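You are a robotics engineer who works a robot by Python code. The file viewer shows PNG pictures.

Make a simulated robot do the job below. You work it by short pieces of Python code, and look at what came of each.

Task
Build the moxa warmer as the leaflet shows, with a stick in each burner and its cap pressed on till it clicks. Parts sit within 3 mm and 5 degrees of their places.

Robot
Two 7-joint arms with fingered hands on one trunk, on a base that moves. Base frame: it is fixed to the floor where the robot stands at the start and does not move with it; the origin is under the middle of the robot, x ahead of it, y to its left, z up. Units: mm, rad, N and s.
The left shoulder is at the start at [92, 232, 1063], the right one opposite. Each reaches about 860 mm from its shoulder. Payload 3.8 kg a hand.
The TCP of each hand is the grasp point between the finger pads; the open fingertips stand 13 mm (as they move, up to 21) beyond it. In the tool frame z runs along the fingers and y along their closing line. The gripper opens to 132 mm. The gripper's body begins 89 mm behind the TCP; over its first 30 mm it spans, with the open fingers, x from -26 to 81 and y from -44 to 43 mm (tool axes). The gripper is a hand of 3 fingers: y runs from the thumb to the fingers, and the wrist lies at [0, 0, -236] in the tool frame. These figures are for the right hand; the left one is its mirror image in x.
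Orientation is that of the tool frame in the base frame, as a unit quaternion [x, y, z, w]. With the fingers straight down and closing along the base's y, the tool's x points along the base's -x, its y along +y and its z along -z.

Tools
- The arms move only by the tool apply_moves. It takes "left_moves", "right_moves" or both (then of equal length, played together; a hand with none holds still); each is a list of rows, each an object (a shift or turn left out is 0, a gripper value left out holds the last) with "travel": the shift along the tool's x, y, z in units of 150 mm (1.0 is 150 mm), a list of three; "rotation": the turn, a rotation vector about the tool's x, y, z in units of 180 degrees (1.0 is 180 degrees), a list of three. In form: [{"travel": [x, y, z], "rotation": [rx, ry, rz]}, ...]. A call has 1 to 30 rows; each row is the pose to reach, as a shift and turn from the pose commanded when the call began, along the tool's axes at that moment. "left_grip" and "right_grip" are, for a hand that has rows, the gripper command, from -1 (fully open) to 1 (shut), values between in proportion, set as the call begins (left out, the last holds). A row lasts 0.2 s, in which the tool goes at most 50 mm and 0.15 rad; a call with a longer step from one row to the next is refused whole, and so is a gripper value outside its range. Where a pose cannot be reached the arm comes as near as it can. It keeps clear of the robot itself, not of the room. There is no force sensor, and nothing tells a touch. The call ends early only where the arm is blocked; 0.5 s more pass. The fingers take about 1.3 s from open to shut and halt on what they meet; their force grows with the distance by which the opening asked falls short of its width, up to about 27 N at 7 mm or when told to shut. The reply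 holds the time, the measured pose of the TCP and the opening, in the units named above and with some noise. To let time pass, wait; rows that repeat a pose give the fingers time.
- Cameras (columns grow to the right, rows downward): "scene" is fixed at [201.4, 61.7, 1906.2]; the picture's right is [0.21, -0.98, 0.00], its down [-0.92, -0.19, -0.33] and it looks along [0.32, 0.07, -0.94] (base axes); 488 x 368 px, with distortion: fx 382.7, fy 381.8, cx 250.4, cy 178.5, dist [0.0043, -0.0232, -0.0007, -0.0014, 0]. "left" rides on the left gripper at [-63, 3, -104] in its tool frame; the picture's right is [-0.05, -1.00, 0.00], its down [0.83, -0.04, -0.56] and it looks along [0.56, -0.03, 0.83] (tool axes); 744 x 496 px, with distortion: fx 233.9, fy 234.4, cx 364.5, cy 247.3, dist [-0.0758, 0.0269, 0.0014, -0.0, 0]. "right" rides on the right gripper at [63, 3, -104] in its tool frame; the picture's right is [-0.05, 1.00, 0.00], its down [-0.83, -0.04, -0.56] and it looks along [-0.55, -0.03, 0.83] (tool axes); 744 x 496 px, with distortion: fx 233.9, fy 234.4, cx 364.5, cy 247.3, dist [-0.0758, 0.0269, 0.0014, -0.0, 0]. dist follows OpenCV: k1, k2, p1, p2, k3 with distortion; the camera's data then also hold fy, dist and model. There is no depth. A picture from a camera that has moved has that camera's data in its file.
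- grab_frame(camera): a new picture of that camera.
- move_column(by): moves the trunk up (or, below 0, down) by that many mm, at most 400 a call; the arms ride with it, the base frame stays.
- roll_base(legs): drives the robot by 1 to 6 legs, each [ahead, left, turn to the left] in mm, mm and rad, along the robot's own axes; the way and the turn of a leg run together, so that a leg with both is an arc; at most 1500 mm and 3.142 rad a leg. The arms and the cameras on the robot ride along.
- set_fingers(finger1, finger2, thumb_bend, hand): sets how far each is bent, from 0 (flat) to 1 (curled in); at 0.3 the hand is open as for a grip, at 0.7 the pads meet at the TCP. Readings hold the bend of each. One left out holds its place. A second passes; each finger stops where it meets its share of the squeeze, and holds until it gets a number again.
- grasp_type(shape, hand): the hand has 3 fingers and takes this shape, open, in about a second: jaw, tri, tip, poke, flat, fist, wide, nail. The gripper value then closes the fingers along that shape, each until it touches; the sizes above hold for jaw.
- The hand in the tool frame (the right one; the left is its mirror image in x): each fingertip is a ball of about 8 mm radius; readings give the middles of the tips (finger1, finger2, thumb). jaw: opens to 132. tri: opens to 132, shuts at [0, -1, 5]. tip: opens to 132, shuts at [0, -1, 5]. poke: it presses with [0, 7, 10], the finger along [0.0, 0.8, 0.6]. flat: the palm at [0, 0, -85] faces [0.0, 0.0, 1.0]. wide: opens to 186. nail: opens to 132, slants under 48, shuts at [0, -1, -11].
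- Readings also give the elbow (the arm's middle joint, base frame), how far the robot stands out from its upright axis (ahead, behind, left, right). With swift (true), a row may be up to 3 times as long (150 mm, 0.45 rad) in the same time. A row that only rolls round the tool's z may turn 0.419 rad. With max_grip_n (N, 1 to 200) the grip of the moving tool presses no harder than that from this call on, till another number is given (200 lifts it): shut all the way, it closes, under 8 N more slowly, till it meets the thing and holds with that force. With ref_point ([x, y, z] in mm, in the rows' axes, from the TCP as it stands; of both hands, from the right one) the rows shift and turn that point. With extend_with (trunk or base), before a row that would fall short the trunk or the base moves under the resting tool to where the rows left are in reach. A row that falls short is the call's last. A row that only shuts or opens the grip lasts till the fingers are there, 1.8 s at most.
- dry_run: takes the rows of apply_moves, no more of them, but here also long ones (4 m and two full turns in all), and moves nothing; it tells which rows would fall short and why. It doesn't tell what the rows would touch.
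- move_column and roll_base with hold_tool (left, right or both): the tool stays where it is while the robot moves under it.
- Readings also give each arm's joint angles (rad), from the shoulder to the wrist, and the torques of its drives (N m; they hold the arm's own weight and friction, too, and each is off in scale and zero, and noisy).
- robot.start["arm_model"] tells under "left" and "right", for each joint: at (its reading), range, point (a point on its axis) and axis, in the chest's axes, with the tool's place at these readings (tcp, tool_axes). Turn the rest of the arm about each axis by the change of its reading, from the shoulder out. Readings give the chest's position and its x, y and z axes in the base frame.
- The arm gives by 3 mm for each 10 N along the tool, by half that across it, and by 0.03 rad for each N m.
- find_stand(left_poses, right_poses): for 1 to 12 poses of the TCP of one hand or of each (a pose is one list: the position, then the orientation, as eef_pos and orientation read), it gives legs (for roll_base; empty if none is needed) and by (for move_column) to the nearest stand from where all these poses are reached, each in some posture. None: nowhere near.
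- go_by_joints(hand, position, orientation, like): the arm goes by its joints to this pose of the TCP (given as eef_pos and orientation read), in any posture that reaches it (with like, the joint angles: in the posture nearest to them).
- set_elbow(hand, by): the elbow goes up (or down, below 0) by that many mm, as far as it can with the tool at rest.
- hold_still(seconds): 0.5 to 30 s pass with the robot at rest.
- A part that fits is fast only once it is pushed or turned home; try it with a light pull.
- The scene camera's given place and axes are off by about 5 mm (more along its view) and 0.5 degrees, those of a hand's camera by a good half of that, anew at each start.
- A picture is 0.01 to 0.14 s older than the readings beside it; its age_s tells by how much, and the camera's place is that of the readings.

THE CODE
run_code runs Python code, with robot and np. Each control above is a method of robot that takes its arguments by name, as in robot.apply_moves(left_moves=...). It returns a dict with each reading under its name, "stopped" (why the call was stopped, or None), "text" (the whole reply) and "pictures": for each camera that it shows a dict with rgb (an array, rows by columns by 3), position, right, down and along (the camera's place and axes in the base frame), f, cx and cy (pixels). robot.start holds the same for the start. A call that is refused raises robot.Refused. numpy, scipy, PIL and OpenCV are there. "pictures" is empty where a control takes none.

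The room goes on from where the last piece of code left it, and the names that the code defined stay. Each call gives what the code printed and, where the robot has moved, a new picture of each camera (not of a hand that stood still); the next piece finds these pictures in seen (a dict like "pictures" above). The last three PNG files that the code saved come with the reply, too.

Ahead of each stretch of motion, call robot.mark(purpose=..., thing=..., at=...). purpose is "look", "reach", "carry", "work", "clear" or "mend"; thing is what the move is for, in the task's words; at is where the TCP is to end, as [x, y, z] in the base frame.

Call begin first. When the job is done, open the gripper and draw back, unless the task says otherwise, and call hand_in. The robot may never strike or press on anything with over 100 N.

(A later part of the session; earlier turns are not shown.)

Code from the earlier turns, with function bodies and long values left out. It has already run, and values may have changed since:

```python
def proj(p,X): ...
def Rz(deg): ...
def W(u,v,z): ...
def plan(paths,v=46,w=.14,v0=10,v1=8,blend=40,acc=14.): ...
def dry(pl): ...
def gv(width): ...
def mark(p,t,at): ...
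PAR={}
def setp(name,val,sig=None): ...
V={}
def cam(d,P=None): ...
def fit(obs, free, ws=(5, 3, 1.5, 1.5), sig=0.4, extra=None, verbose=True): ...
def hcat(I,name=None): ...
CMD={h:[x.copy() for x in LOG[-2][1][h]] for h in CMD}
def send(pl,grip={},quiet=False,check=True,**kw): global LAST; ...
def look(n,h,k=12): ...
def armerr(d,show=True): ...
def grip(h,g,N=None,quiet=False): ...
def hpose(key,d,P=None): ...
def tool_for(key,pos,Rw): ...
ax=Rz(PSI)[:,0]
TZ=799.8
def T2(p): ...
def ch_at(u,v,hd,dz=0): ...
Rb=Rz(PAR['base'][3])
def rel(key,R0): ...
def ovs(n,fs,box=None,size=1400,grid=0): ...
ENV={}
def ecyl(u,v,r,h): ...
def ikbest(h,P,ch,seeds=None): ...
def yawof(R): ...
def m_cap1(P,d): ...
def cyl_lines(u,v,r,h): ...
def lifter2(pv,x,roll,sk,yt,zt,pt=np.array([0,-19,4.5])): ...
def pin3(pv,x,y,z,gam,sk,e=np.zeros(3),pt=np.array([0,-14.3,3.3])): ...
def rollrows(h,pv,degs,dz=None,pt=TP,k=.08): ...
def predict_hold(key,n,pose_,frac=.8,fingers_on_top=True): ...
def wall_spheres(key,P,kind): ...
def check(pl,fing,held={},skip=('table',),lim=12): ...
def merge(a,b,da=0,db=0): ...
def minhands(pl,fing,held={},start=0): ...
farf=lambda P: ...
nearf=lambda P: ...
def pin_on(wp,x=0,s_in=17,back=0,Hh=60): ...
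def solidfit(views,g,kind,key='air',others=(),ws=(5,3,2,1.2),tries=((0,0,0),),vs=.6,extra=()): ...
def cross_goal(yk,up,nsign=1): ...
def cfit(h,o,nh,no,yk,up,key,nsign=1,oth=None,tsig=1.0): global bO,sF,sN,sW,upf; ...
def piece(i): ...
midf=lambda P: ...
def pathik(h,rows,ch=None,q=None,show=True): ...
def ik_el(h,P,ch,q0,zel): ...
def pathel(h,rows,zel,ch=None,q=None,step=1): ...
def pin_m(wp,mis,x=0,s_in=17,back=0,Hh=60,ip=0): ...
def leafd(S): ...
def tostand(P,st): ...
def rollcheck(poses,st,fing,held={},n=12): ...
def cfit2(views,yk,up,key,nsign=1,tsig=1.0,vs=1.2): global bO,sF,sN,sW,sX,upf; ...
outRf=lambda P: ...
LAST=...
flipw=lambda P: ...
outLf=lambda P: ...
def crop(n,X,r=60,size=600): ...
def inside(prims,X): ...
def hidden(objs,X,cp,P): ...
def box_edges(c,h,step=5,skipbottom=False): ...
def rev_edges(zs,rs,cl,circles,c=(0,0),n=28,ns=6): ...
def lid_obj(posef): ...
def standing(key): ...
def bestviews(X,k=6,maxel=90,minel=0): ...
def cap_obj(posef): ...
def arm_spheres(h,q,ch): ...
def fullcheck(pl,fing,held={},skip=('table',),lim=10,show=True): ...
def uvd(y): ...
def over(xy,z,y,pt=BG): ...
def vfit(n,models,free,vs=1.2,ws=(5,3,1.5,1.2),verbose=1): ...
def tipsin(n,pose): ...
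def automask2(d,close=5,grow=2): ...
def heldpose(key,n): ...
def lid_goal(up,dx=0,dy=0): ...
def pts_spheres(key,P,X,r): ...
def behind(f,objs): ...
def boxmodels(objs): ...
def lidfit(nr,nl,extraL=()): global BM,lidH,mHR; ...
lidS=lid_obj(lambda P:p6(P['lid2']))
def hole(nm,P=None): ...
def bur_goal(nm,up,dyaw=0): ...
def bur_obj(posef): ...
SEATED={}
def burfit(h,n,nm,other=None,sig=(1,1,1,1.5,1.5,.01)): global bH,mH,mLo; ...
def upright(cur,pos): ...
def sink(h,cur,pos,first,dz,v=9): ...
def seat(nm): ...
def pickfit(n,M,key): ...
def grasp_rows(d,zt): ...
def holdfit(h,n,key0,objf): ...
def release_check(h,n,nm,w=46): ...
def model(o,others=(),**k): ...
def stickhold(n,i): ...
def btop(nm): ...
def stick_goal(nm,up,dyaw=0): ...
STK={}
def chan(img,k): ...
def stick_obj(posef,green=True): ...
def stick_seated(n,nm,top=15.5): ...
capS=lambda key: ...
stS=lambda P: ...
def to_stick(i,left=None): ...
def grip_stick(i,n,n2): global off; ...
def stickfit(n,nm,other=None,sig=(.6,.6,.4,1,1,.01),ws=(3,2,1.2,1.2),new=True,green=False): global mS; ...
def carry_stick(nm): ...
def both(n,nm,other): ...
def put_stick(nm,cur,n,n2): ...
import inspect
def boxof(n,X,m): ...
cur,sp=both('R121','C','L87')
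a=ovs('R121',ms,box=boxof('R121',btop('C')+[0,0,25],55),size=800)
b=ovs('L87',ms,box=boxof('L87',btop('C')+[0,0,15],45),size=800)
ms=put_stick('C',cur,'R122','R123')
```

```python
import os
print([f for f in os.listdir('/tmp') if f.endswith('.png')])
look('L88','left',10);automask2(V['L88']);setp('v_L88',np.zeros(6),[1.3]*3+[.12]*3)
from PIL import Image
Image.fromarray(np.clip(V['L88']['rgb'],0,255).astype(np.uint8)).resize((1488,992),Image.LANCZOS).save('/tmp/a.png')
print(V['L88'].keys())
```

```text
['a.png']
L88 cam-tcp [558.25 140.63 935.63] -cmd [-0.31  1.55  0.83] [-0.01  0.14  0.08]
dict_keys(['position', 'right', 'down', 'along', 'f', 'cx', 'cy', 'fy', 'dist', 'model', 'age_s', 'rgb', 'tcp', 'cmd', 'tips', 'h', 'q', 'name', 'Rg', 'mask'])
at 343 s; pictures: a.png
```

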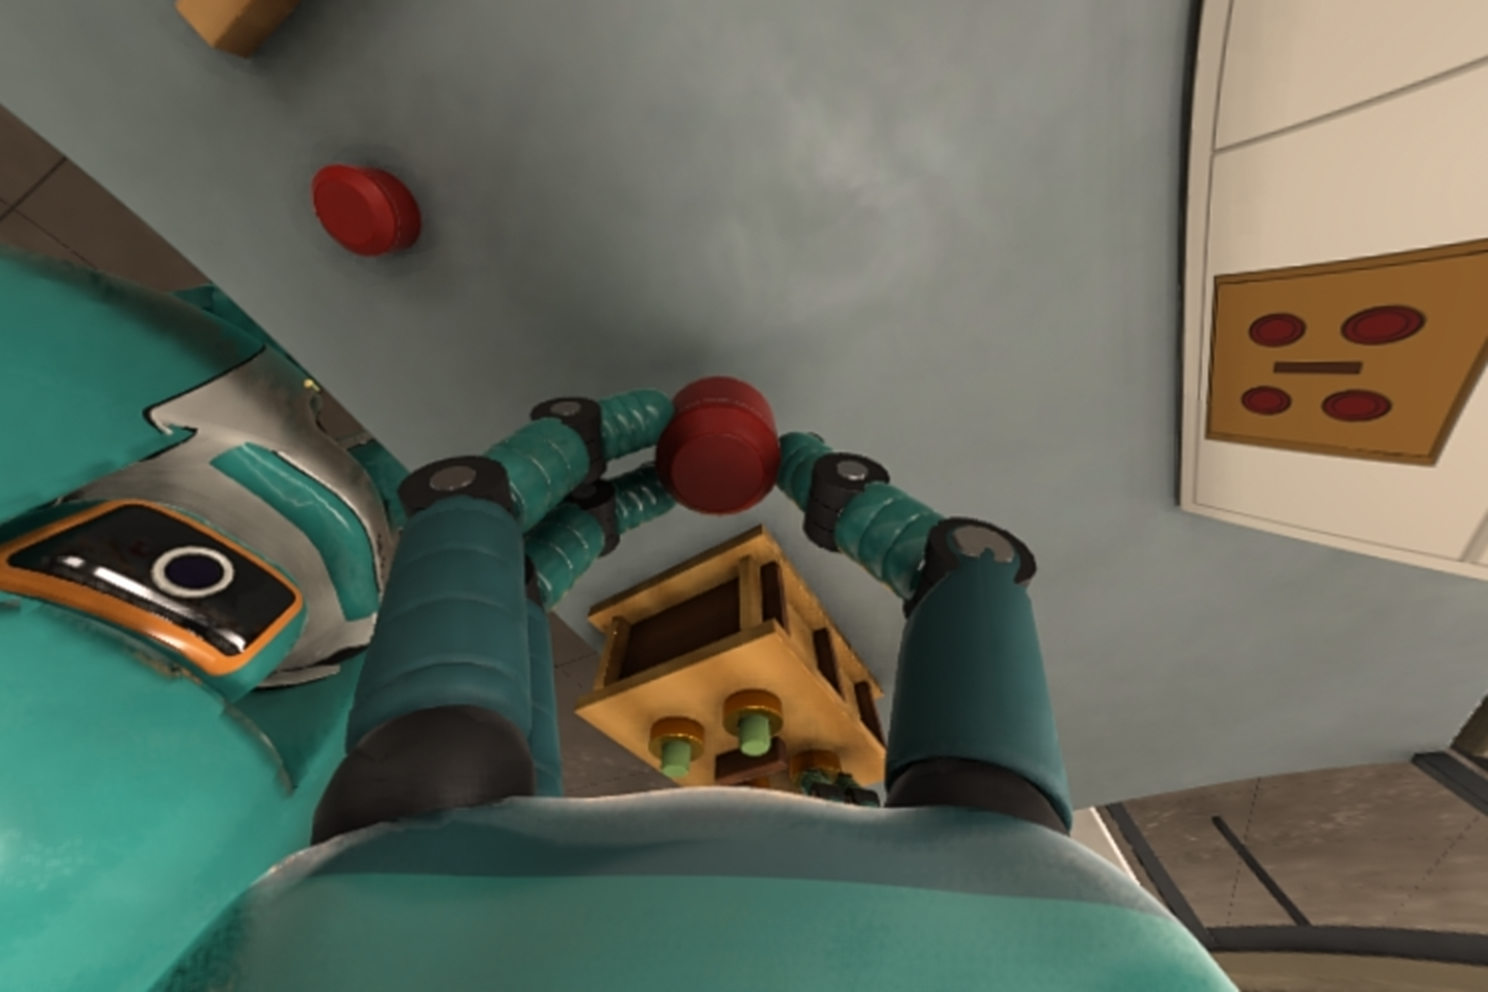

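```python
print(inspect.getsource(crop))
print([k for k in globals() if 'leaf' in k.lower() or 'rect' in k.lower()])
def cr(n,box,size=700):
    im=Image.fromarray(np.clip(V[n]['rgb'],0,255).astype(np.uint8)).crop(box);s=size/max(im.size);return im.resize((int(im.size[0]*s),int(im.size[1]*s)),Image.BICUBIC)
hcat([cr('R121',(590,290,744,440)),cr('L88',(315,175,405,265))]).save('/tmp/a.png')
hcat([cr('L88',(600,130,744,240)),cr('L88',(140,65,225,145))]).save('/tmp/b.png')
print(list(V.keys()))
```

```text
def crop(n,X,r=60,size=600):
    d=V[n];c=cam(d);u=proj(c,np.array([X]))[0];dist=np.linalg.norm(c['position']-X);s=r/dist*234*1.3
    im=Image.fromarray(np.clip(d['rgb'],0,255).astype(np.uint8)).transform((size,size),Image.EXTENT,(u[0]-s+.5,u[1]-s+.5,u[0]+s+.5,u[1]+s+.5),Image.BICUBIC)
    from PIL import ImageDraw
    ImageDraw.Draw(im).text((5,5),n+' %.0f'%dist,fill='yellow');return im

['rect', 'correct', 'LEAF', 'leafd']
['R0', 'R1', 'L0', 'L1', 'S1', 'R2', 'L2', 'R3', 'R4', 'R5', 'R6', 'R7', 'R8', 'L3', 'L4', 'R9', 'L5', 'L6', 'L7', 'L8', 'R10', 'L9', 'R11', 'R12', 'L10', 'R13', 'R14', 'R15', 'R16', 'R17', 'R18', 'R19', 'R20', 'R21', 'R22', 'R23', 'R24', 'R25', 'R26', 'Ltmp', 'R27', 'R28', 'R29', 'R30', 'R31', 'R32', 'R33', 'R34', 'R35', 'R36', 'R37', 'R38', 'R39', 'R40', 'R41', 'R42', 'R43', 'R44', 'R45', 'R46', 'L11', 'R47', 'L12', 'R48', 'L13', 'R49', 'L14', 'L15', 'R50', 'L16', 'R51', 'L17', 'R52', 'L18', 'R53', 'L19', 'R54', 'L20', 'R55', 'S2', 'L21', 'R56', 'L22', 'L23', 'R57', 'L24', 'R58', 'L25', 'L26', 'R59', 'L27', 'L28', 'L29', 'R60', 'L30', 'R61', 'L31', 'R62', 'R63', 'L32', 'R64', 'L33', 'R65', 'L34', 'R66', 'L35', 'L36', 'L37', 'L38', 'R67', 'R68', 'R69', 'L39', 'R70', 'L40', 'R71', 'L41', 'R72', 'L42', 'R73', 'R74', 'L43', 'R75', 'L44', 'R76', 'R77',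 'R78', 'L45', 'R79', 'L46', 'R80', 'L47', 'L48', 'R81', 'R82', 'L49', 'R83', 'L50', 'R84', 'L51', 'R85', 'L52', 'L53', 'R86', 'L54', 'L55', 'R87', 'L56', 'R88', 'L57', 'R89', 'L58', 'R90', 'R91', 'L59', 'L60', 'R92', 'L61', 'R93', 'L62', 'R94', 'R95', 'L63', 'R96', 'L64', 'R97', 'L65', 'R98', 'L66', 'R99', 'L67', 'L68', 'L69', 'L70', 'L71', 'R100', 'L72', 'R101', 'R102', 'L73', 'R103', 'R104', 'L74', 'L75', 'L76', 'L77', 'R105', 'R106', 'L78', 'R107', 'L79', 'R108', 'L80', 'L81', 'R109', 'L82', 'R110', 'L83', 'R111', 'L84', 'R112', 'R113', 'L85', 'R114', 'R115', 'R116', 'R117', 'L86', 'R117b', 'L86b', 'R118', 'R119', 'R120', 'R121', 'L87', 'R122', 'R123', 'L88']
at 343 s; pictures: a.png, b.png
```

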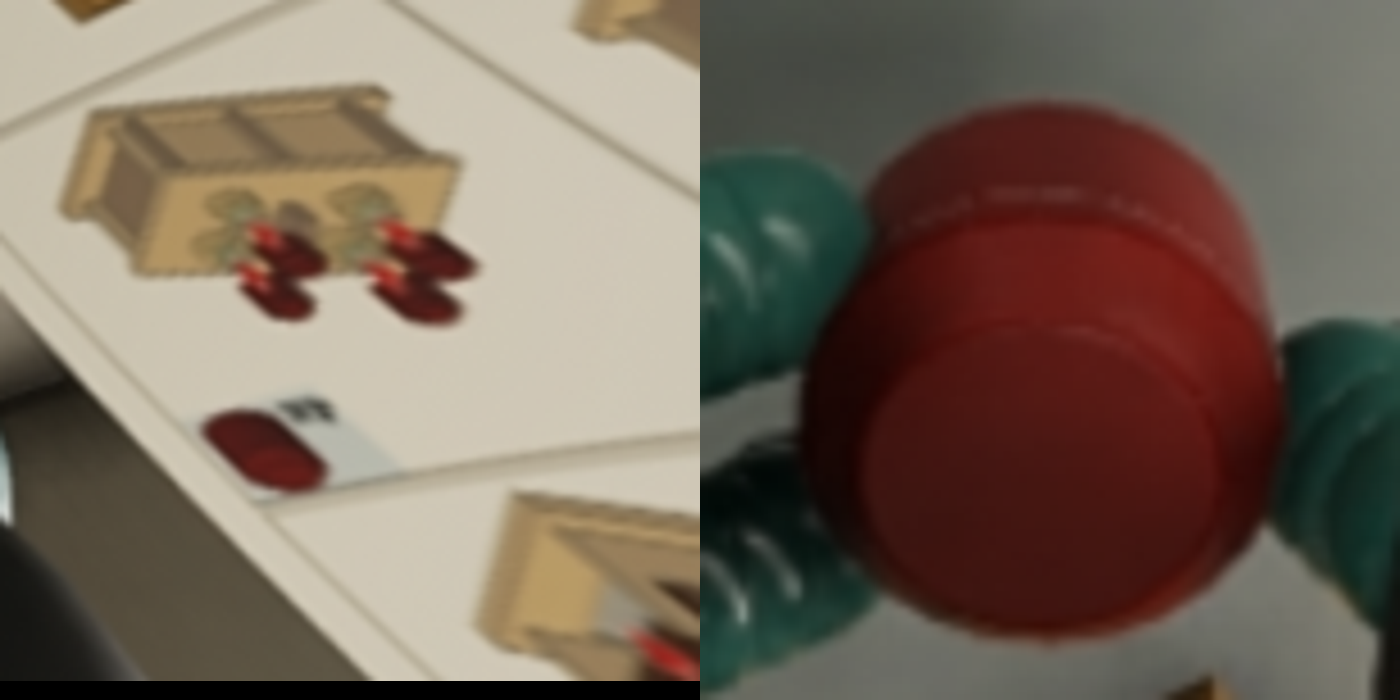

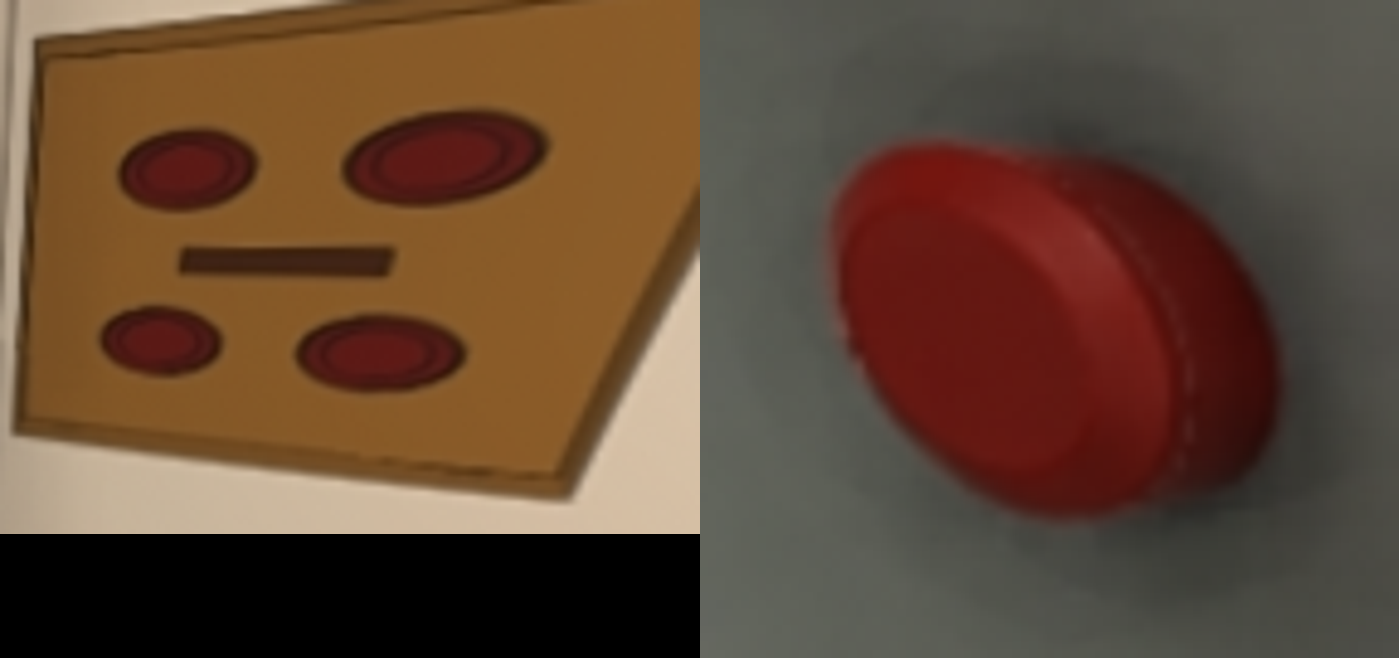

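```python
CG=np.array([0,2.6,4.6])
def capgrip(xy,zb,y): return over(xy,zb+14.3,y,pt=CG)
ST0=(153.5,-43,-20.2);
for st in [ST0,(70,-180,8),(100,-130,5),(110,-100,-5)]:
    ch=ch_at(*st);print('stand',st)
    for h,ys in(('left',(19,39,59,79)),('right',(-71,-51,-31))):
        for nm in ['c0','c2','c3','A','B','C','D']:
            if h=='right' and nm in('c2','c3'):continue
            xy,zb=(PAR[nm][:2],TZ) if nm[0]=='c' else (btop(nm)[:2],btop(nm)[2])
            o=[]
            for y in ys:
                q,e,m,el=ikbest(h,capgrip(xy,zb,y),ch);o.append('%5.2f/%4d'%(m if e<1 else -e,el[2]))
            print('  ',h,nm,o)
```

```text
stand (153.5, -43, -20.2)
   left c0 ['-107.34/ 924', '-106.85/ 924', '-106.81/ 924', '-107.24/ 924']
   left c2 ['-29.84/1179', '-28.24/1179', '-26.98/1179', '-26.23/1179']
   left c3 ['-121.56/1103', '-120.27/1104', '-118.83/1105', '-117.89/1103']
   left A [' 0.46/1145', ' 0.46/1145', ' 0.46/1145', ' 0.46/1146']
   left B [' 0.46/1144', ' 0.46/1144', ' 0.46/1144', ' 0.46/1145']
   left C [' 0.42/1133', ' 0.42/1133', ' 0.42/1133', ' 0.42/1134']
   left D [' 0.42/1132', ' 0.42/1132', ' 0.42/1132', ' 0.42/1133']
   right c0 [' 0.56/1087', ' 0.56/1087', ' 0.56/1087']
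   right A [' 0.34/1145', ' 0.34/1145', ' 0.34/1145']
   right B [' 0.15/1139', ' 0.15/1139', ' 0.15/1139']
   right C [' 0.40/1137', ' 0.40/1137', ' 0.40/1137']
   right D [' 0.21/1131', ' 0.21/1131', ' 0.22/1131']
stand (70, -180, 8)
   left c0 [' 0.27/1094', ' 0.27/1094', ' 0.27/1095', ' 0.27/1095']
   left c2 [' 0.53/1075', ' 0.53/1075', ' 0.53/1075', ' 0.53/1075']
   left c3 [' 0.36/1106', ' 0.36/1106', ' 0.36/1105', ' 0.36/1105']
   left A [' 0.44/1139', ' 0.44/1139', ' 0.44/1139', ' 0.44/1140']
   left B [' 0.45/1141', ' 0.45/1141', ' 0.45/1141', ' 0.45/1141']
   left C [' 0.39/1124', ' 0.39/1124', ' 0.39/1124', ' 0.39/1124']
   left D [' 0.40/1128', ' 0.40/1128', ' 0.40/1128', ' 0.40/1128']
   right c0 [' 0.56/1086', ' 0.56/1085', ' 0.56/1085']
   right A [' 0.28/1140', ' 0.28/1140', ' 0.28/1140']
   right B [' 0.10/1131', ' 0.10/1131', ' 0.11/1131']
   right C [' 0.24/1125', ' 0.24/1125', ' 0.25/1125']
   right D [' 0.07/1095', ' 0.07/1095', ' 0.08/1096']
stand (100, -130, 5)
   left c0 [' 0.15/1091', ' 0.16/1092', ' 0.16/1092', ' 0.16/1093']
   left c2 [' 0.57/1086', ' 0.57/1086', ' 0.57/1086', ' 0.57/1086']
   left c3 [' 0.15/1167', ' 0.15/1165', ' 0.16/1162', ' 0.16/1160']
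   left A [' 0.43/1136', ' 0.43/1136', ' 0.43/1136', ' 0.43/1137']
   left B [' 0.43/1137', ' 0.43/1137', ' 0.43/1137', ' 0.43/1138']
   left C [' 0.30/1118', ' 0.30/1118', ' 0.30/1119', ' 0.30/1119']
   left D [' 0.32/1122', ' 0.32/1122', ' 0.33/1122', ' 0.33/1123']
   right c0 [' 0.58/1090', ' 0.58/1090', ' 0.58/1090']
   right A [' 0.18/1134', ' 0.18/1134', ' 0.18/1134']
   right B [' 0.01/1089', ' 0.02/1089', ' 0.02/1089']
   right C [' 0.18/1116', ' 0.18/1115', ' 0.19/1115']
   right D [' 0.05/1090', ' 0.05/1091', ' 0.06/1092']
stand (110, -100, -5)
   left c0 [' 0.01/1023', ' 0.01/1023', ' 0.01/1024', ' 0.01/1024']
   left c2 [' 0.49/1106', ' 0.49/1106', ' 0.49/1106', ' 0.50/1106']
   left c3 ['-29.43/1186', '-28.92/1170', '-28.41/1149', '-27.22/1136']
   left A [' 0.45/1141', ' 0.45/1141', ' 0.45/1141', ' 0.45/1141']
   left B [' 0.45/1141', ' 0.45/1141', ' 0.45/1141', ' 0.45/1141']
   left C [' 0.39/1125', ' 0.39/1125', ' 0.39/1125', ' 0.40/1126']
   left D [' 0.40/1127', ' 0.40/1127', ' 0.40/1127', ' 0.40/1127']
   right c0 [' 0.57/1088', ' 0.57/1088', ' 0.57/1088']
   right A [' 0.27/1141', ' 0.27/1141', ' 0.28/1141']
   right B [' 0.09/1127', ' 0.09/1127', ' 0.09/1127']
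   right C [' 0.29/1129', ' 0.29/1129', ' 0.29/1129']
   right D [' 0.11/1112', ' 0.11/1112', ' 0.11/1112']
at 343 s; pictures: none, as the robot has not moved
```

```python
def cap_goal(nm,dz,y): return btop(nm)+[0,0,dz],Rz(y-59)
pr,Rr=CMD['right'];pl_,Rl=CMD['left']
RW=(W(565,-520,TZ+165),uvd(-51))
a=plan({'right':[(pr+[0,0,50],Rr),RW]},v=36,v0=8,v1=6,blend=[25],acc=11)
H=tool_for('hL',*cap_goal('D',14.3+7,59));print(H[0],T2(H[0]))
b=plan({'left':[(np.r_[W(520,-200,0)[:2],H[0][2]+32],Rl),(H[0]+[0,0,26],H[1]),H]},v=36,v0=8,v1=4,blend=[40,20],acc=10)
pl=merge(a,b,0,2)
mh,ma,env=fullcheck(pl,{'left':(22,-21),'right':(21,-22)},{'left':capS('hL')},skip=('table',),lim=12);r=dry(pl)
```

```text
[ 558.3  -161.96  934.35] [ 437.55 -382.74  934.35]
14 rows; hands 58.4 12 arms 54.4 12 margins {'left': 0.35, 'right': 0.32} elbow z {'left': 1143, 'right': 1127} {'r:tC': (6.8, 0), 'lheld:tD': (-1.6, 13)}
14 rows: every row is in reach
left fingertips at the last pose, as now bent (base frame): [[537.0, -148.0, 930.0], [536.0, -172.0, 930.0], [578.0, -164.0, 930.0]]
right fingertips at the last pose, as now bent (base frame): [[730.0, -209.0, 960.0], [752.0, -219.0, 960.0], [723.0, -252.0, 962.0]]
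at 343 s; pictures: scene
```

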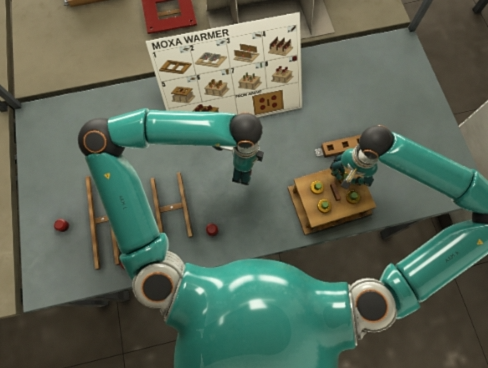

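```python
RW=(W(565,-540,TZ+165),uvd(-51))
a=plan({'right':[(pr+[0,0,50],Rr),RW]},v=36,v0=8,v1=6,blend=[25],acc=11);pl=merge(a,b,0,2)
mh,ma,env=fullcheck(pl,{'left':(22,-21),'right':(21,-22)},{'left':capS('hL')},skip=('table',),lim=12);assert mh>40 and ma>40
mark('carry','cap',H[0]);send(pl,quiet=True)
CAPS={}
def capfit(h,n,nm,sig=(.7,.7,.4,1,1,.01),ws=(3,2,1.2,1.2),new=True,free=True):
    key='hL' if h=='left' else 'hR'
    if new:look(n,h,10)
    automask2(V[n]);setp('v_'+n,np.zeros(6),[1.3]*3+[.12]*3)
    cH=cap_obj(heldpose(key,n));allo=[cH,lidS]+list(SEATED.values())+[o for k,o in STK.items() if k not in CAPS]+list(CAPS.values())
    ms=[model(o,[x for x in allo if x is not o],name='m%d'%i) for i,o in enumerate(allo)]
    fit([(n,m) for m in ms[1:]],['v_'+n],ws=(4,2,1.2),verbose=0)
    setp(key,PAR[key],sig);fit([(n,m) for m in ms],[key,'v_'+n],ws=ws,verbose=1)
    p,R=hpose(key,V[n]);print('cap-burner',(p-btop(nm))@Rb,'tilt',np.degrees(R[:,2]@Rb)[:2]);armerr(V[n]);print('tips over cap bottom',tipsin(n,(p,R))[:,2]);return (p,R),ms
h0=PAR['hL'].copy()
cur,ms=capfit('left','L89','D')
hcat([ovs('L89',ms,size=900),ovs('L89',ms,box=boxof('L89',btop('D')+[0,0,22],55),size=900)]).save('/tmp/a.png')
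```

```text
14 rows; hands 73.3 12 arms 66.5 12 margins {'left': 0.35, 'right': 0.32} elbow z {'left': 1143, 'right': 1127} {'r:tC': (6.4, 0), 'lheld:tD': (-1.6, 13)}
L89 cam-tcp [ 558.31 -161.15  934.09] -cmd [ 0.01  0.81 -0.26] [ 0.05 -0.26  0.04]
L89/m0 n=47/108 med=0.33; L89/m1 n=51/288 med=0.37; L89/m2 n=48/136 med=0.50; L89/m3 n=48/136 med=0.32; L89/m4 n=25/136 med=0.71; L89/m5 n=23/136 med=0.80; L89/m6 n=24/68 med=0.56; L89/m7 n=10/68 med=0.38; L89/m8 n=0/68 med=0.00; L89/m9 n=26/68 med=0.58
  hL [-1.71  2.59 19.17  0.96 -0.45  0.  ] +- [0.31 0.23 0.34 0.61 0.59 0.01]
cap-burner [ 0.69  0.47 21.24] tilt [-0.08 -0.91]
L89 true [ 558.09 -161.52  934.27] err [-0.22  0.44 -0.08] [ 0.07 -0.29 -0.09]
tips over cap bottom [14.14 14.77 15.32]
at 346 s; pictures: scene, right, left, a.png
```

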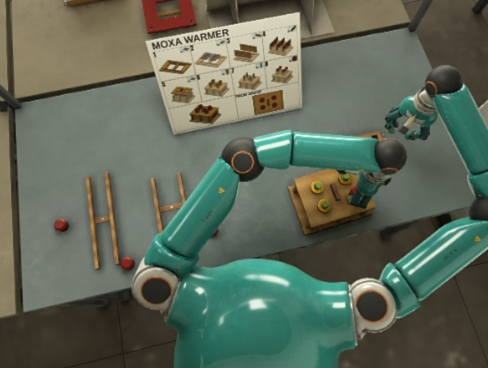

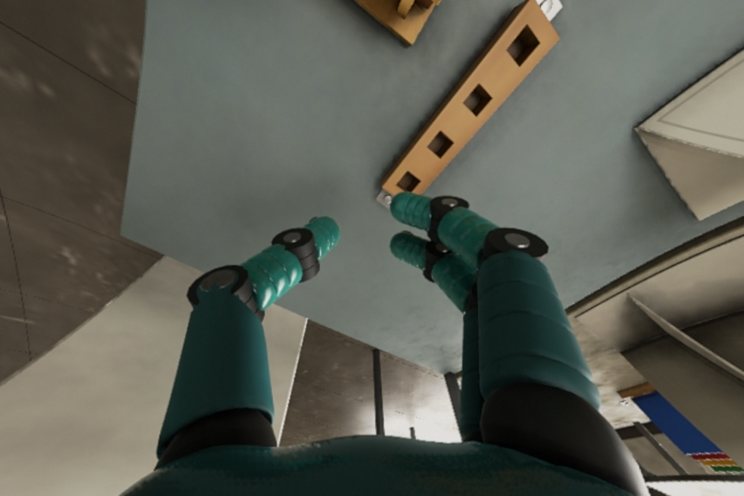

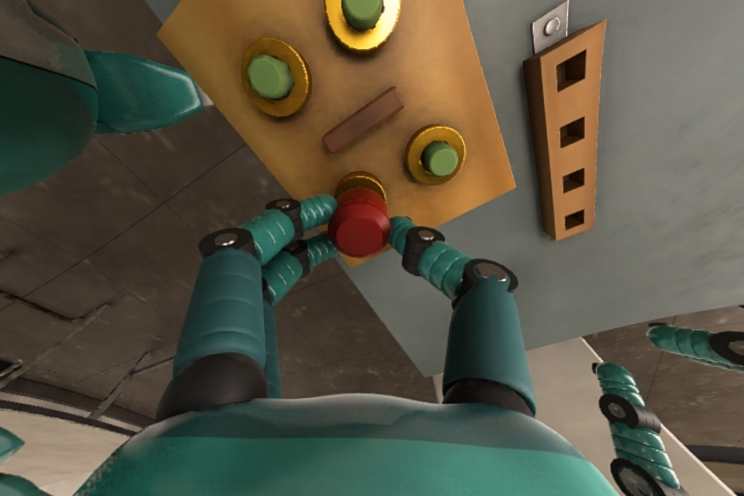

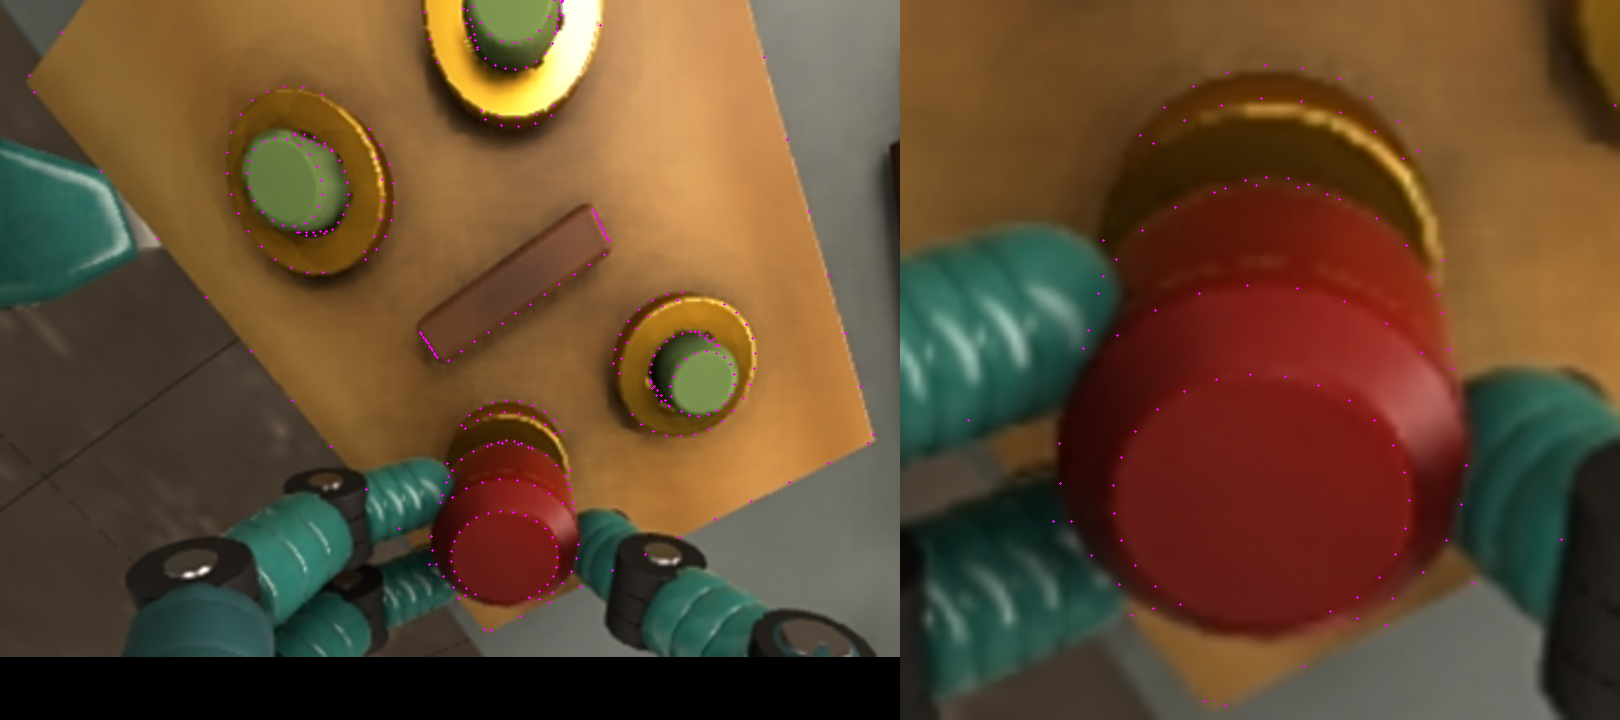

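```python
PAR['hL']=PAR['hL']*.65+h0*.35;cur=hpose('hL',V['L89']);print((cur[0]-btop('D'))@Rb)
pl,E=sink('left',cur,btop('D')+[0,0,17],3,17+3,v=7)
print([np.round(P[0][2]-E[0][2],1) for P in pl['left']])
t0=np.array(LAST['left_joint torques'])
mark('work','cap',E[0]);send(pl)
print(np.array(LAST['left_joint torques'])-t0)
cur,ms=capfit('left','L90','D',sig=(.5,.5,1.5,1,1,.01))
hcat([ovs('L90',ms,size=900),ovs('L90',ms,box=boxof('L90',btop('D')+[0,0,12],55),size=900)]).save('/tmp/a.png')
```

```text
[ 0.49  0.47 21.23]
shift [-0.25 -0.46 -4.2 ]
[np.float64(18.3), np.float64(12.0), np.float64(5.7), np.float64(0.0)]
left pos [ 557.2 -163.   911.8] dp [-0.85 -0.58  1.65] drot [-0.    0.11  0.13] w 25.7 tips [[-11.8, 22.3, 3.3], [11.4, 21.8, 4.7], [0.3, -20.5, 3.8]] q [ 2.63  0.16 -1.49  1.18 -1.05  1.49  1.35] tau [13.81, 6.89, 4.18, -1.62, -0.1, 0.02, 0.12]
[-0.71 -0.87 -1.09  0.86 -0.24 -0.04  0.09]
L90 cam-tcp [ 558.03 -161.14  912.21] -cmd [-0.03  1.29  2.07] [-0.03  0.07  0.18]
L90/m0 n=43/108 med=0.26; L90/m1 n=54/288 med=0.66; L90/m2 n=42/136 med=0.52; L90/m3 n=51/136 med=0.28; L90/m4 n=17/136 med=0.76; L90/m5 n=17/136 med=0.65; L90/m6 n=22/68 med=0.62; L90/m7 n=0/68 med=0.00; L90/m8 n=0/68 med=0.00; L90/m9 n=29/68 med=0.63
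  hL [-1.94  2.6  18.39  1.03 -0.99  0.  ] +- [0.3  0.25 0.57 0.54 0.63 0.01]
cap-burner [-0.39  0.51  0.31] tilt [-0.09 -0.24]
L90 true [ 557.16 -162.03  912.58] err [-0.89  0.4   2.43] [-0.01  0.06 -0.03]
tips over cap bottom [15.13 14.21 14.34]
at 347 s; pictures: scene, left, a.png
```

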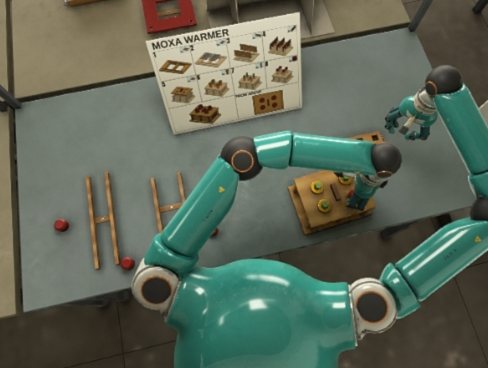

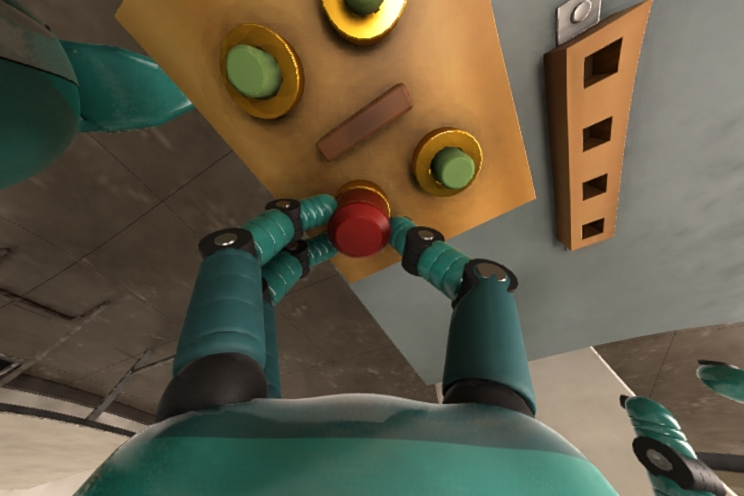

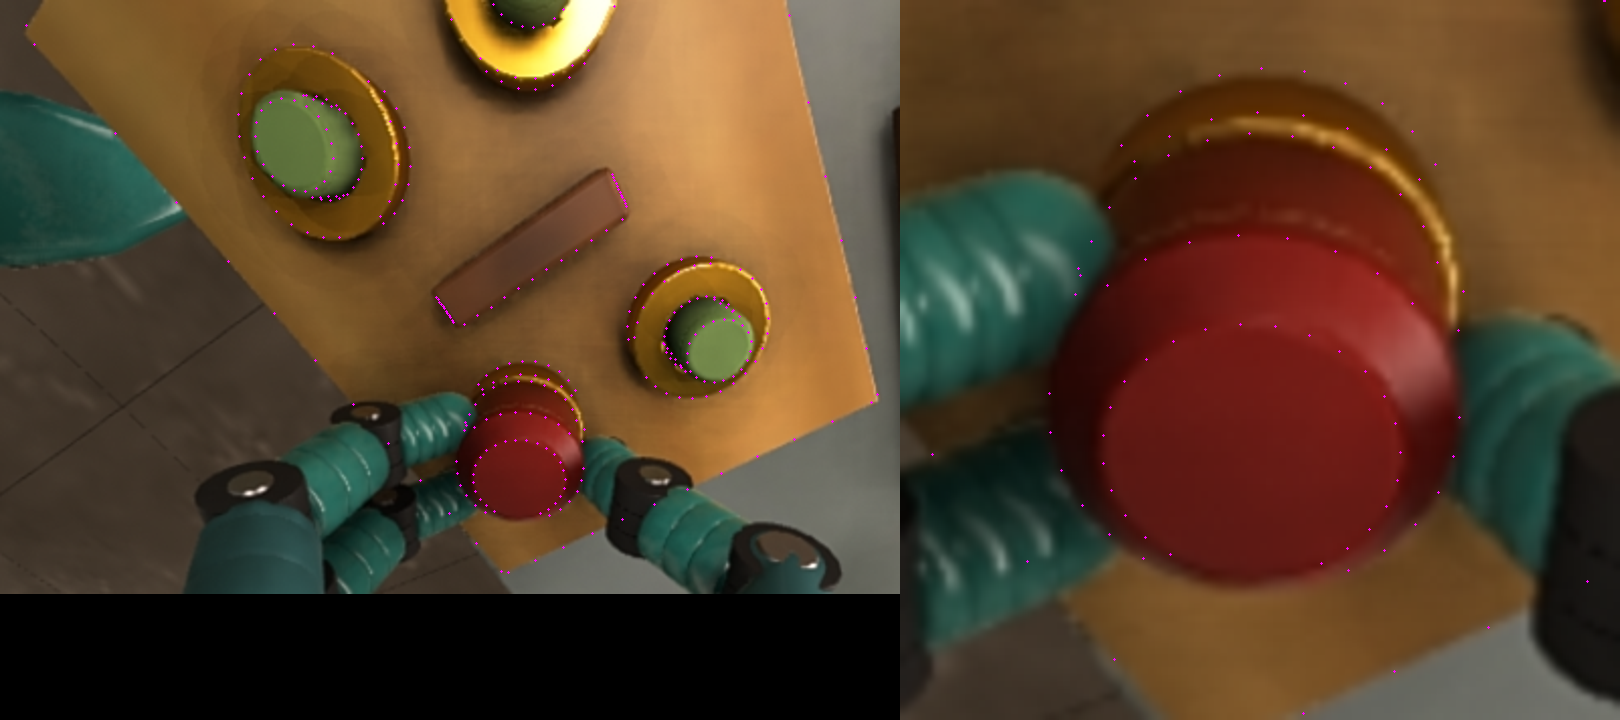

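```python
p0,R0=CMD['left'];E=(p0-[0,0,5],R0)
mark('work','cap',E[0]);send({'left':[(p0-[0,0,2.5],R0),E]})
print(np.array(LAST['left_joint torques'])-t0)
cur,ms=capfit('left','L91','D',sig=(.5,.5,1.5,1,1,.01))
hcat([ovs('L90',ms,box=boxof('L90',btop('D')+[0,0,12],55),size=900),ovs('L91',ms,box=boxof('L90',btop('D')+[0,0,12],55),size=900)]).save('/tmp/a.png')
```

```text
left pos [ 558.5 -162.7  910.8] dp [ 0.45 -0.28  5.65] drot [-0.34 -0.03  0.13] w 26.3 tips [[-11.8, 22.3, 3.3], [11.8, 20.6, 5.1], [0.0, -18.7, 3.8]] q [ 2.63  0.16 -1.5   1.18 -1.06  1.49  1.35] tau [10.49, 4.49, 2.14, -1.97, -0.47, -0.11, 0.01]
[-4.03 -3.27 -3.13  0.51 -0.61 -0.17 -0.02]
L91 cam-tcp [ 557.76 -161.82  911.46] -cmd [-0.29  0.6   6.31] [-0.24  0.08  0.13]
L91/m0 n=45/108 med=0.25; L91/m1 n=49/288 med=0.62; L91/m2 n=48/136 med=0.49; L91/m3 n=52/136 med=0.33; L91/m4 n=17/136 med=0.84; L91/m5 n=16/136 med=0.79; L91/m6 n=16/68 med=0.65; L91/m7 n=0/68 med=0.00; L91/m8 n=0/68 med=0.00; L91/m9 n=28/68 med=0.62
  hL [-2.2   2.6  17.6   1.28 -1.45  0.  ] +- [0.28 0.23 0.53 0.51 0.59 0.01]
cap-burner [-0.18  0.5   0.13] tilt [-0.52 -0.08]
L91 true [ 557.33 -162.14  911.61] err [-0.73  0.28  6.46] [-0.2   0.06 -0.03]
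tips over cap bottom [14.44 13.21 13.42]
at 348 s; pictures: scene, a.png
```

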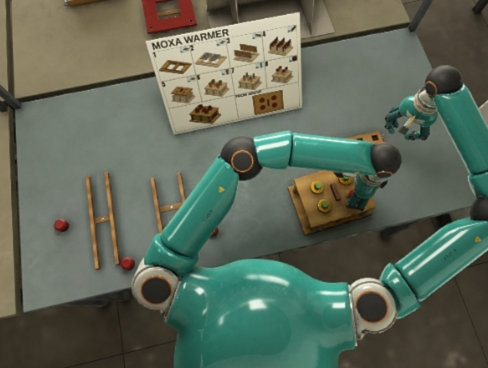

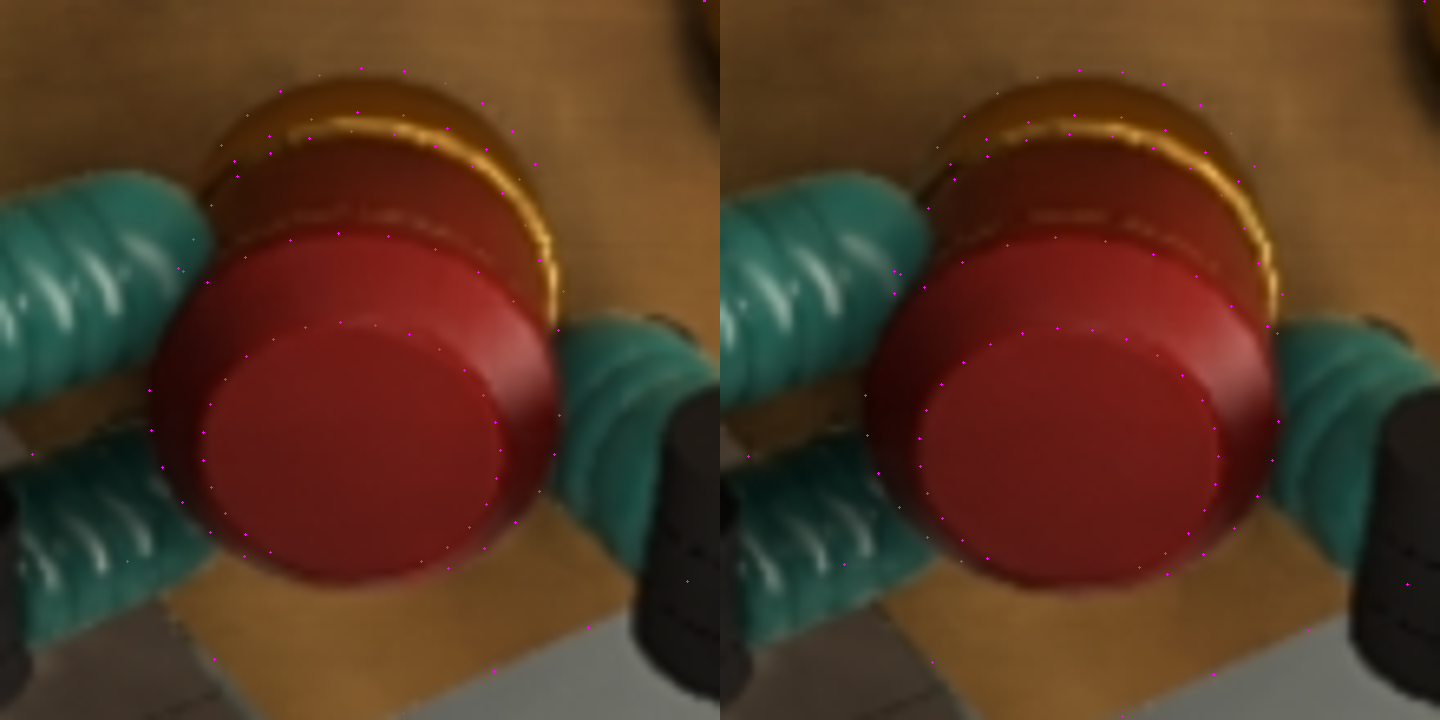

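```python
p0,R0=CMD['left'];E=(p0+[0,0,10.3],R0)
mark('work','cap',E[0]);send({'left':[(p0+[0,0,5.5],R0),E]})
print(np.array(LAST['left_joint torques'])-t0)
cur,ms=capfit('left','L92','D',sig=(.5,.5,1.5,1,1,.01))
hcat([ovs('L91',ms,box=boxof('L90',btop('D')+[0,0,12],55),size=900),ovs('L92',ms,box=boxof('L90',btop('D')+[0,0,12],55),size=900)]).save('/tmp/a.png')
ovs('L92',ms,size=1100).save('/tmp/b.png')
```

```text
left pos [ 558.1 -163.6  914.9] dp [ 0.05 -1.18 -0.55] drot [0.   0.27 0.13] w 26.3 tips [[-11.8, 22.3, 3.3], [11.8, 20.6, 5.1], [0.3, -20.4, 4.3]] q [ 2.63  0.16 -1.49  1.16 -1.05  1.5   1.34] tau [16.18, 8.04, 5.6, -2.27, 0.04, 0.02, 0.15]
[ 1.66  0.28  0.33  0.21 -0.1  -0.04  0.12]
L92 cam-tcp [ 559.1  -162.38  913.93] -cmd [ 1.04  0.04 -1.52] [-0.05  0.14  0.08]
L92/m0 n=45/108 med=0.17; L92/m1 n=49/288 med=0.56; L92/m2 n=49/136 med=0.63; L92/m3 n=51/136 med=0.28; L92/m4 n=10/136 med=1.07; L92/m5 n=16/136 med=0.57; L92/m6 n=20/68 med=0.54; L92/m7 n=0/68 med=0.00; L92/m8 n=0/68 med=0.00; L92/m9 n=28/68 med=0.63
  hL [-2.49  2.34 17.96  1.41 -0.83  0.  ] +- [0.27 0.2  0.58 0.52 0.54 0.01]
cap-burner [1.02 0.43 3.54] tilt [-0.07 -0.71]
L92 true [ 558.14 -161.94  915.39] err [ 0.09  0.48 -0.06] [ 0.    0.15 -0.06]
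tips over cap bottom [14.59 13.41 13.52]
at 349 s; pictures: scene, left, a.png, b.png
```

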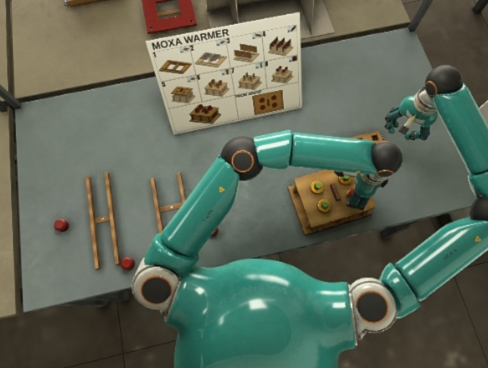

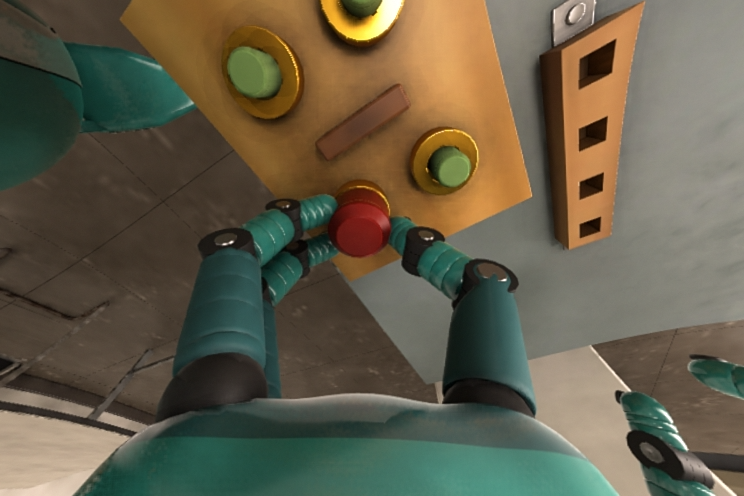

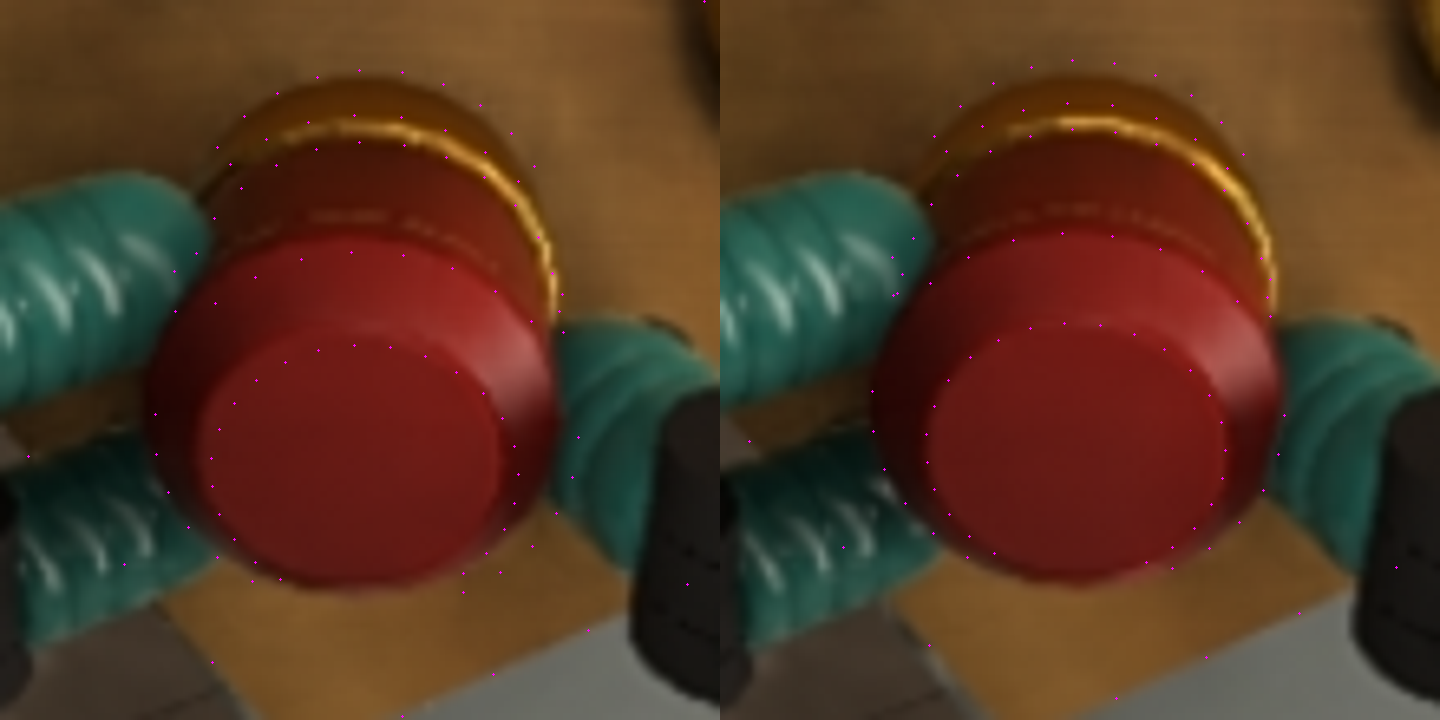

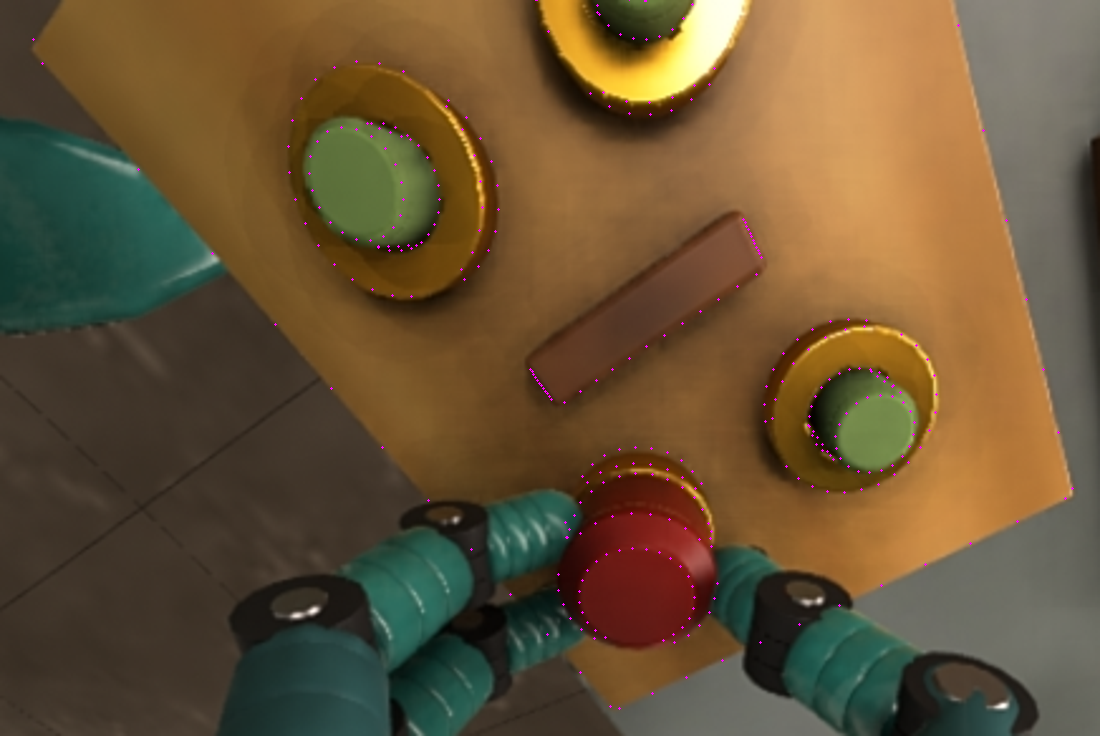

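```python
def prof(n,x0=355,x1=365,y0=174,y1=212):
    f=V[n]['rgb'].astype(float)[y0:y1,x0:x1].mean(1);return f
import matplotlib;matplotlib.use('Agg');import matplotlib.pyplot as plt
fig,ax=plt.subplots(2,1,figsize=(12,9))
for n in['L90','L91','L92']:
    f=prof(n);ax[0].plot(np.arange(174,212),f[:,0],'.-',label=n);ax[1].plot(np.arange(174,212),f[:,1],'.-',label=n)
    c=cam(V[n],PAR);d=c['position']-btop('D');d[2]=0;d/=np.linalg.norm(d)
    p,_=hpose('hL',V[n])
    print(n,'fixed burner rim/bottom',proj(c,np.array([btop('D')+d*17.5,btop('D')+d*17.5-[0,0,12.1]])).ravel())
ax[0].legend();ax[0].grid();ax[1].grid();plt.savefig('/tmp/a.png')
```

```text
Traceback (most recent call last):
  File "code235", line 3, in <module>
    import matplotlib;matplotlib.use('Agg');import matplotlib.pyplot as plt
    ^^^^^^^^^^^^^^^^^
ModuleNotFoundError: No module named 'matplotlib'
at 349 s; pictures: none, as the robot has not moved
```

```python
def capedges(n,nm,x0=355,x1=365):
    f=V[n]['rgb'].astype(float)[:,x0:x1].mean(1);from scipy.interpolate import CubicSpline
    y=np.arange(168,215);yy=np.arange(170,212,.05);R_=CubicSpline(y,f[y,0]);G_=CubicSpline(y,f[y,1])
    rim=yy[np.argmax(np.where((yy>178)&(yy<196),G_(yy),0))];bot=yy[np.argmin(np.where(yy<rim-2,G_(yy,1),0))];sh=yy[np.argmax(np.where(yy>rim+8,R_(yy,1),0))]
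    c=cam(V[n],PAR);d=c['position']-btop(nm);d[2]=0;d/=np.linalg.norm(d);u=proj(c,np.array([btop(nm)+d*17.5,btop(nm)+d*17.5-[0,0,12.1]]))
    print(n,'burner foot %.2f rim %.2f cap shoulder %.2f | shoulder-rim %.2f | if burner stayed: foot %.2f rim %.2f'%(bot,rim,sh,sh-rim,u[1,1],u[0,1]))
for n in['L89','L90','L91','L92']:capedges(n,'D')
for n in['L90','L91','L92']:print(n,np.round(prof(n)[:,1]).astype(int))
```

```text
L89 burner foot 170.50 rim 178.00 cap shoulder 186.70 | shoulder-rim 8.70 | if burner stayed: foot 171.04 rim 176.32
L90 burner foot 179.25 rim 186.35 cap shoulder 203.55 | shoulder-rim 17.20 | if burner stayed: foot 179.68 rim 186.65
L91 burner foot 179.30 rim 187.00 cap shoulder 204.20 | shoulder-rim 17.20 | if burner stayed: foot 179.92 rim 187.01
L92 burner foot 179.10 rim 186.10 cap shoulder 203.25 | shoulder-rim 17.15 | if burner stayed: foot 178.47 rim 185.21
L90 [76 77 75 75 74 60 41 39 41 43 44 51 93 88 53 28 23 24 24 24 24 24 25 25 24 25 31 30 21 19 24 29 28 28 29 29 30 30]
L91 [76 77 74 74 74 60 40 38 40 42 44 46 67 90 64 32 21 22 22 23 23 23 23 22 21 21 31 33 20 17 19 26 27 27 27 28 28 29]
L92 [ 71  72  70  69  66  54  41  42  44  45  44  64 127  84  37  23  23  24  23  24  24  23  24  23  23  31  29  20  18  20  27  29  29  29  29  29  29  29]
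at 349 s; pictures: none, as the robot has not moved
```

```python
p0,R0=CMD['left'];E=(p0+Rb@[-.9,-.2,0]-[0,0,4.8],R0)
mark('work','cap',E[0]);send({'left':[E]},quiet=True)
mark('clear','cap',E[0]+[0,0,50]);grip('left',gv(45),quiet=True)
def cap_seated(h,n,nm):
    look(n,h,8);automask2(V[n]);setp('v_'+n,np.zeros(6),[1.3]*3+[.12]*3)
    setp('p'+nm,np.r_[btop(nm),0,0,0],[1,1,1.5,1.5,1.5,.01]);CAPS[nm]=cap_obj(rel('p'+nm,np.eye(3)))
    allo=[lidS]+list(SEATED.values())+[o for k,o in STK.items() if k not in CAPS]+list(CAPS.values());ms=[model(o,[x for x in allo if x is not o],name='m%d'%i) for i,o in enumerate(allo)]
    fit([(n,m) for m in ms],['p'+nm,'v_'+n],ws=(4,2,1.2,1.2),verbose=0);print('cap on burner',(PAR['p'+nm][:3]-btop(nm))@Rb,PAR['p'+nm][3:])
    q=T2(btop(nm));ENV['t'+nm]=ecyl(q[0],q[1],17,94+27);return ms
ms=cap_seated('left','L93','D');capedges('L93','D')
ovs('L93',ms,size=1000).save('/tmp/a.png');print(LAST['left_fingertips'])
```

```text
L93 cam-tcp [ 557.68 -162.86  910.54] -cmd [ 0.31  0.17 -0.11] [-0.04  0.13  0.06]
cap on burner [0.29 0.62 0.48] [ 0.39 -0.11  0.  ]
L93 burner foot 179.30 rim 186.80 cap shoulder 203.70 | shoulder-rim 16.90 | if burner stayed: foot 180.18 rim 187.24
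[[-12.5, 29.5, 4.7], [11.9, 29.4, 4.6], [0.0, -32.1, 4.5]]
at 351 s; pictures: scene, left, a.png
```

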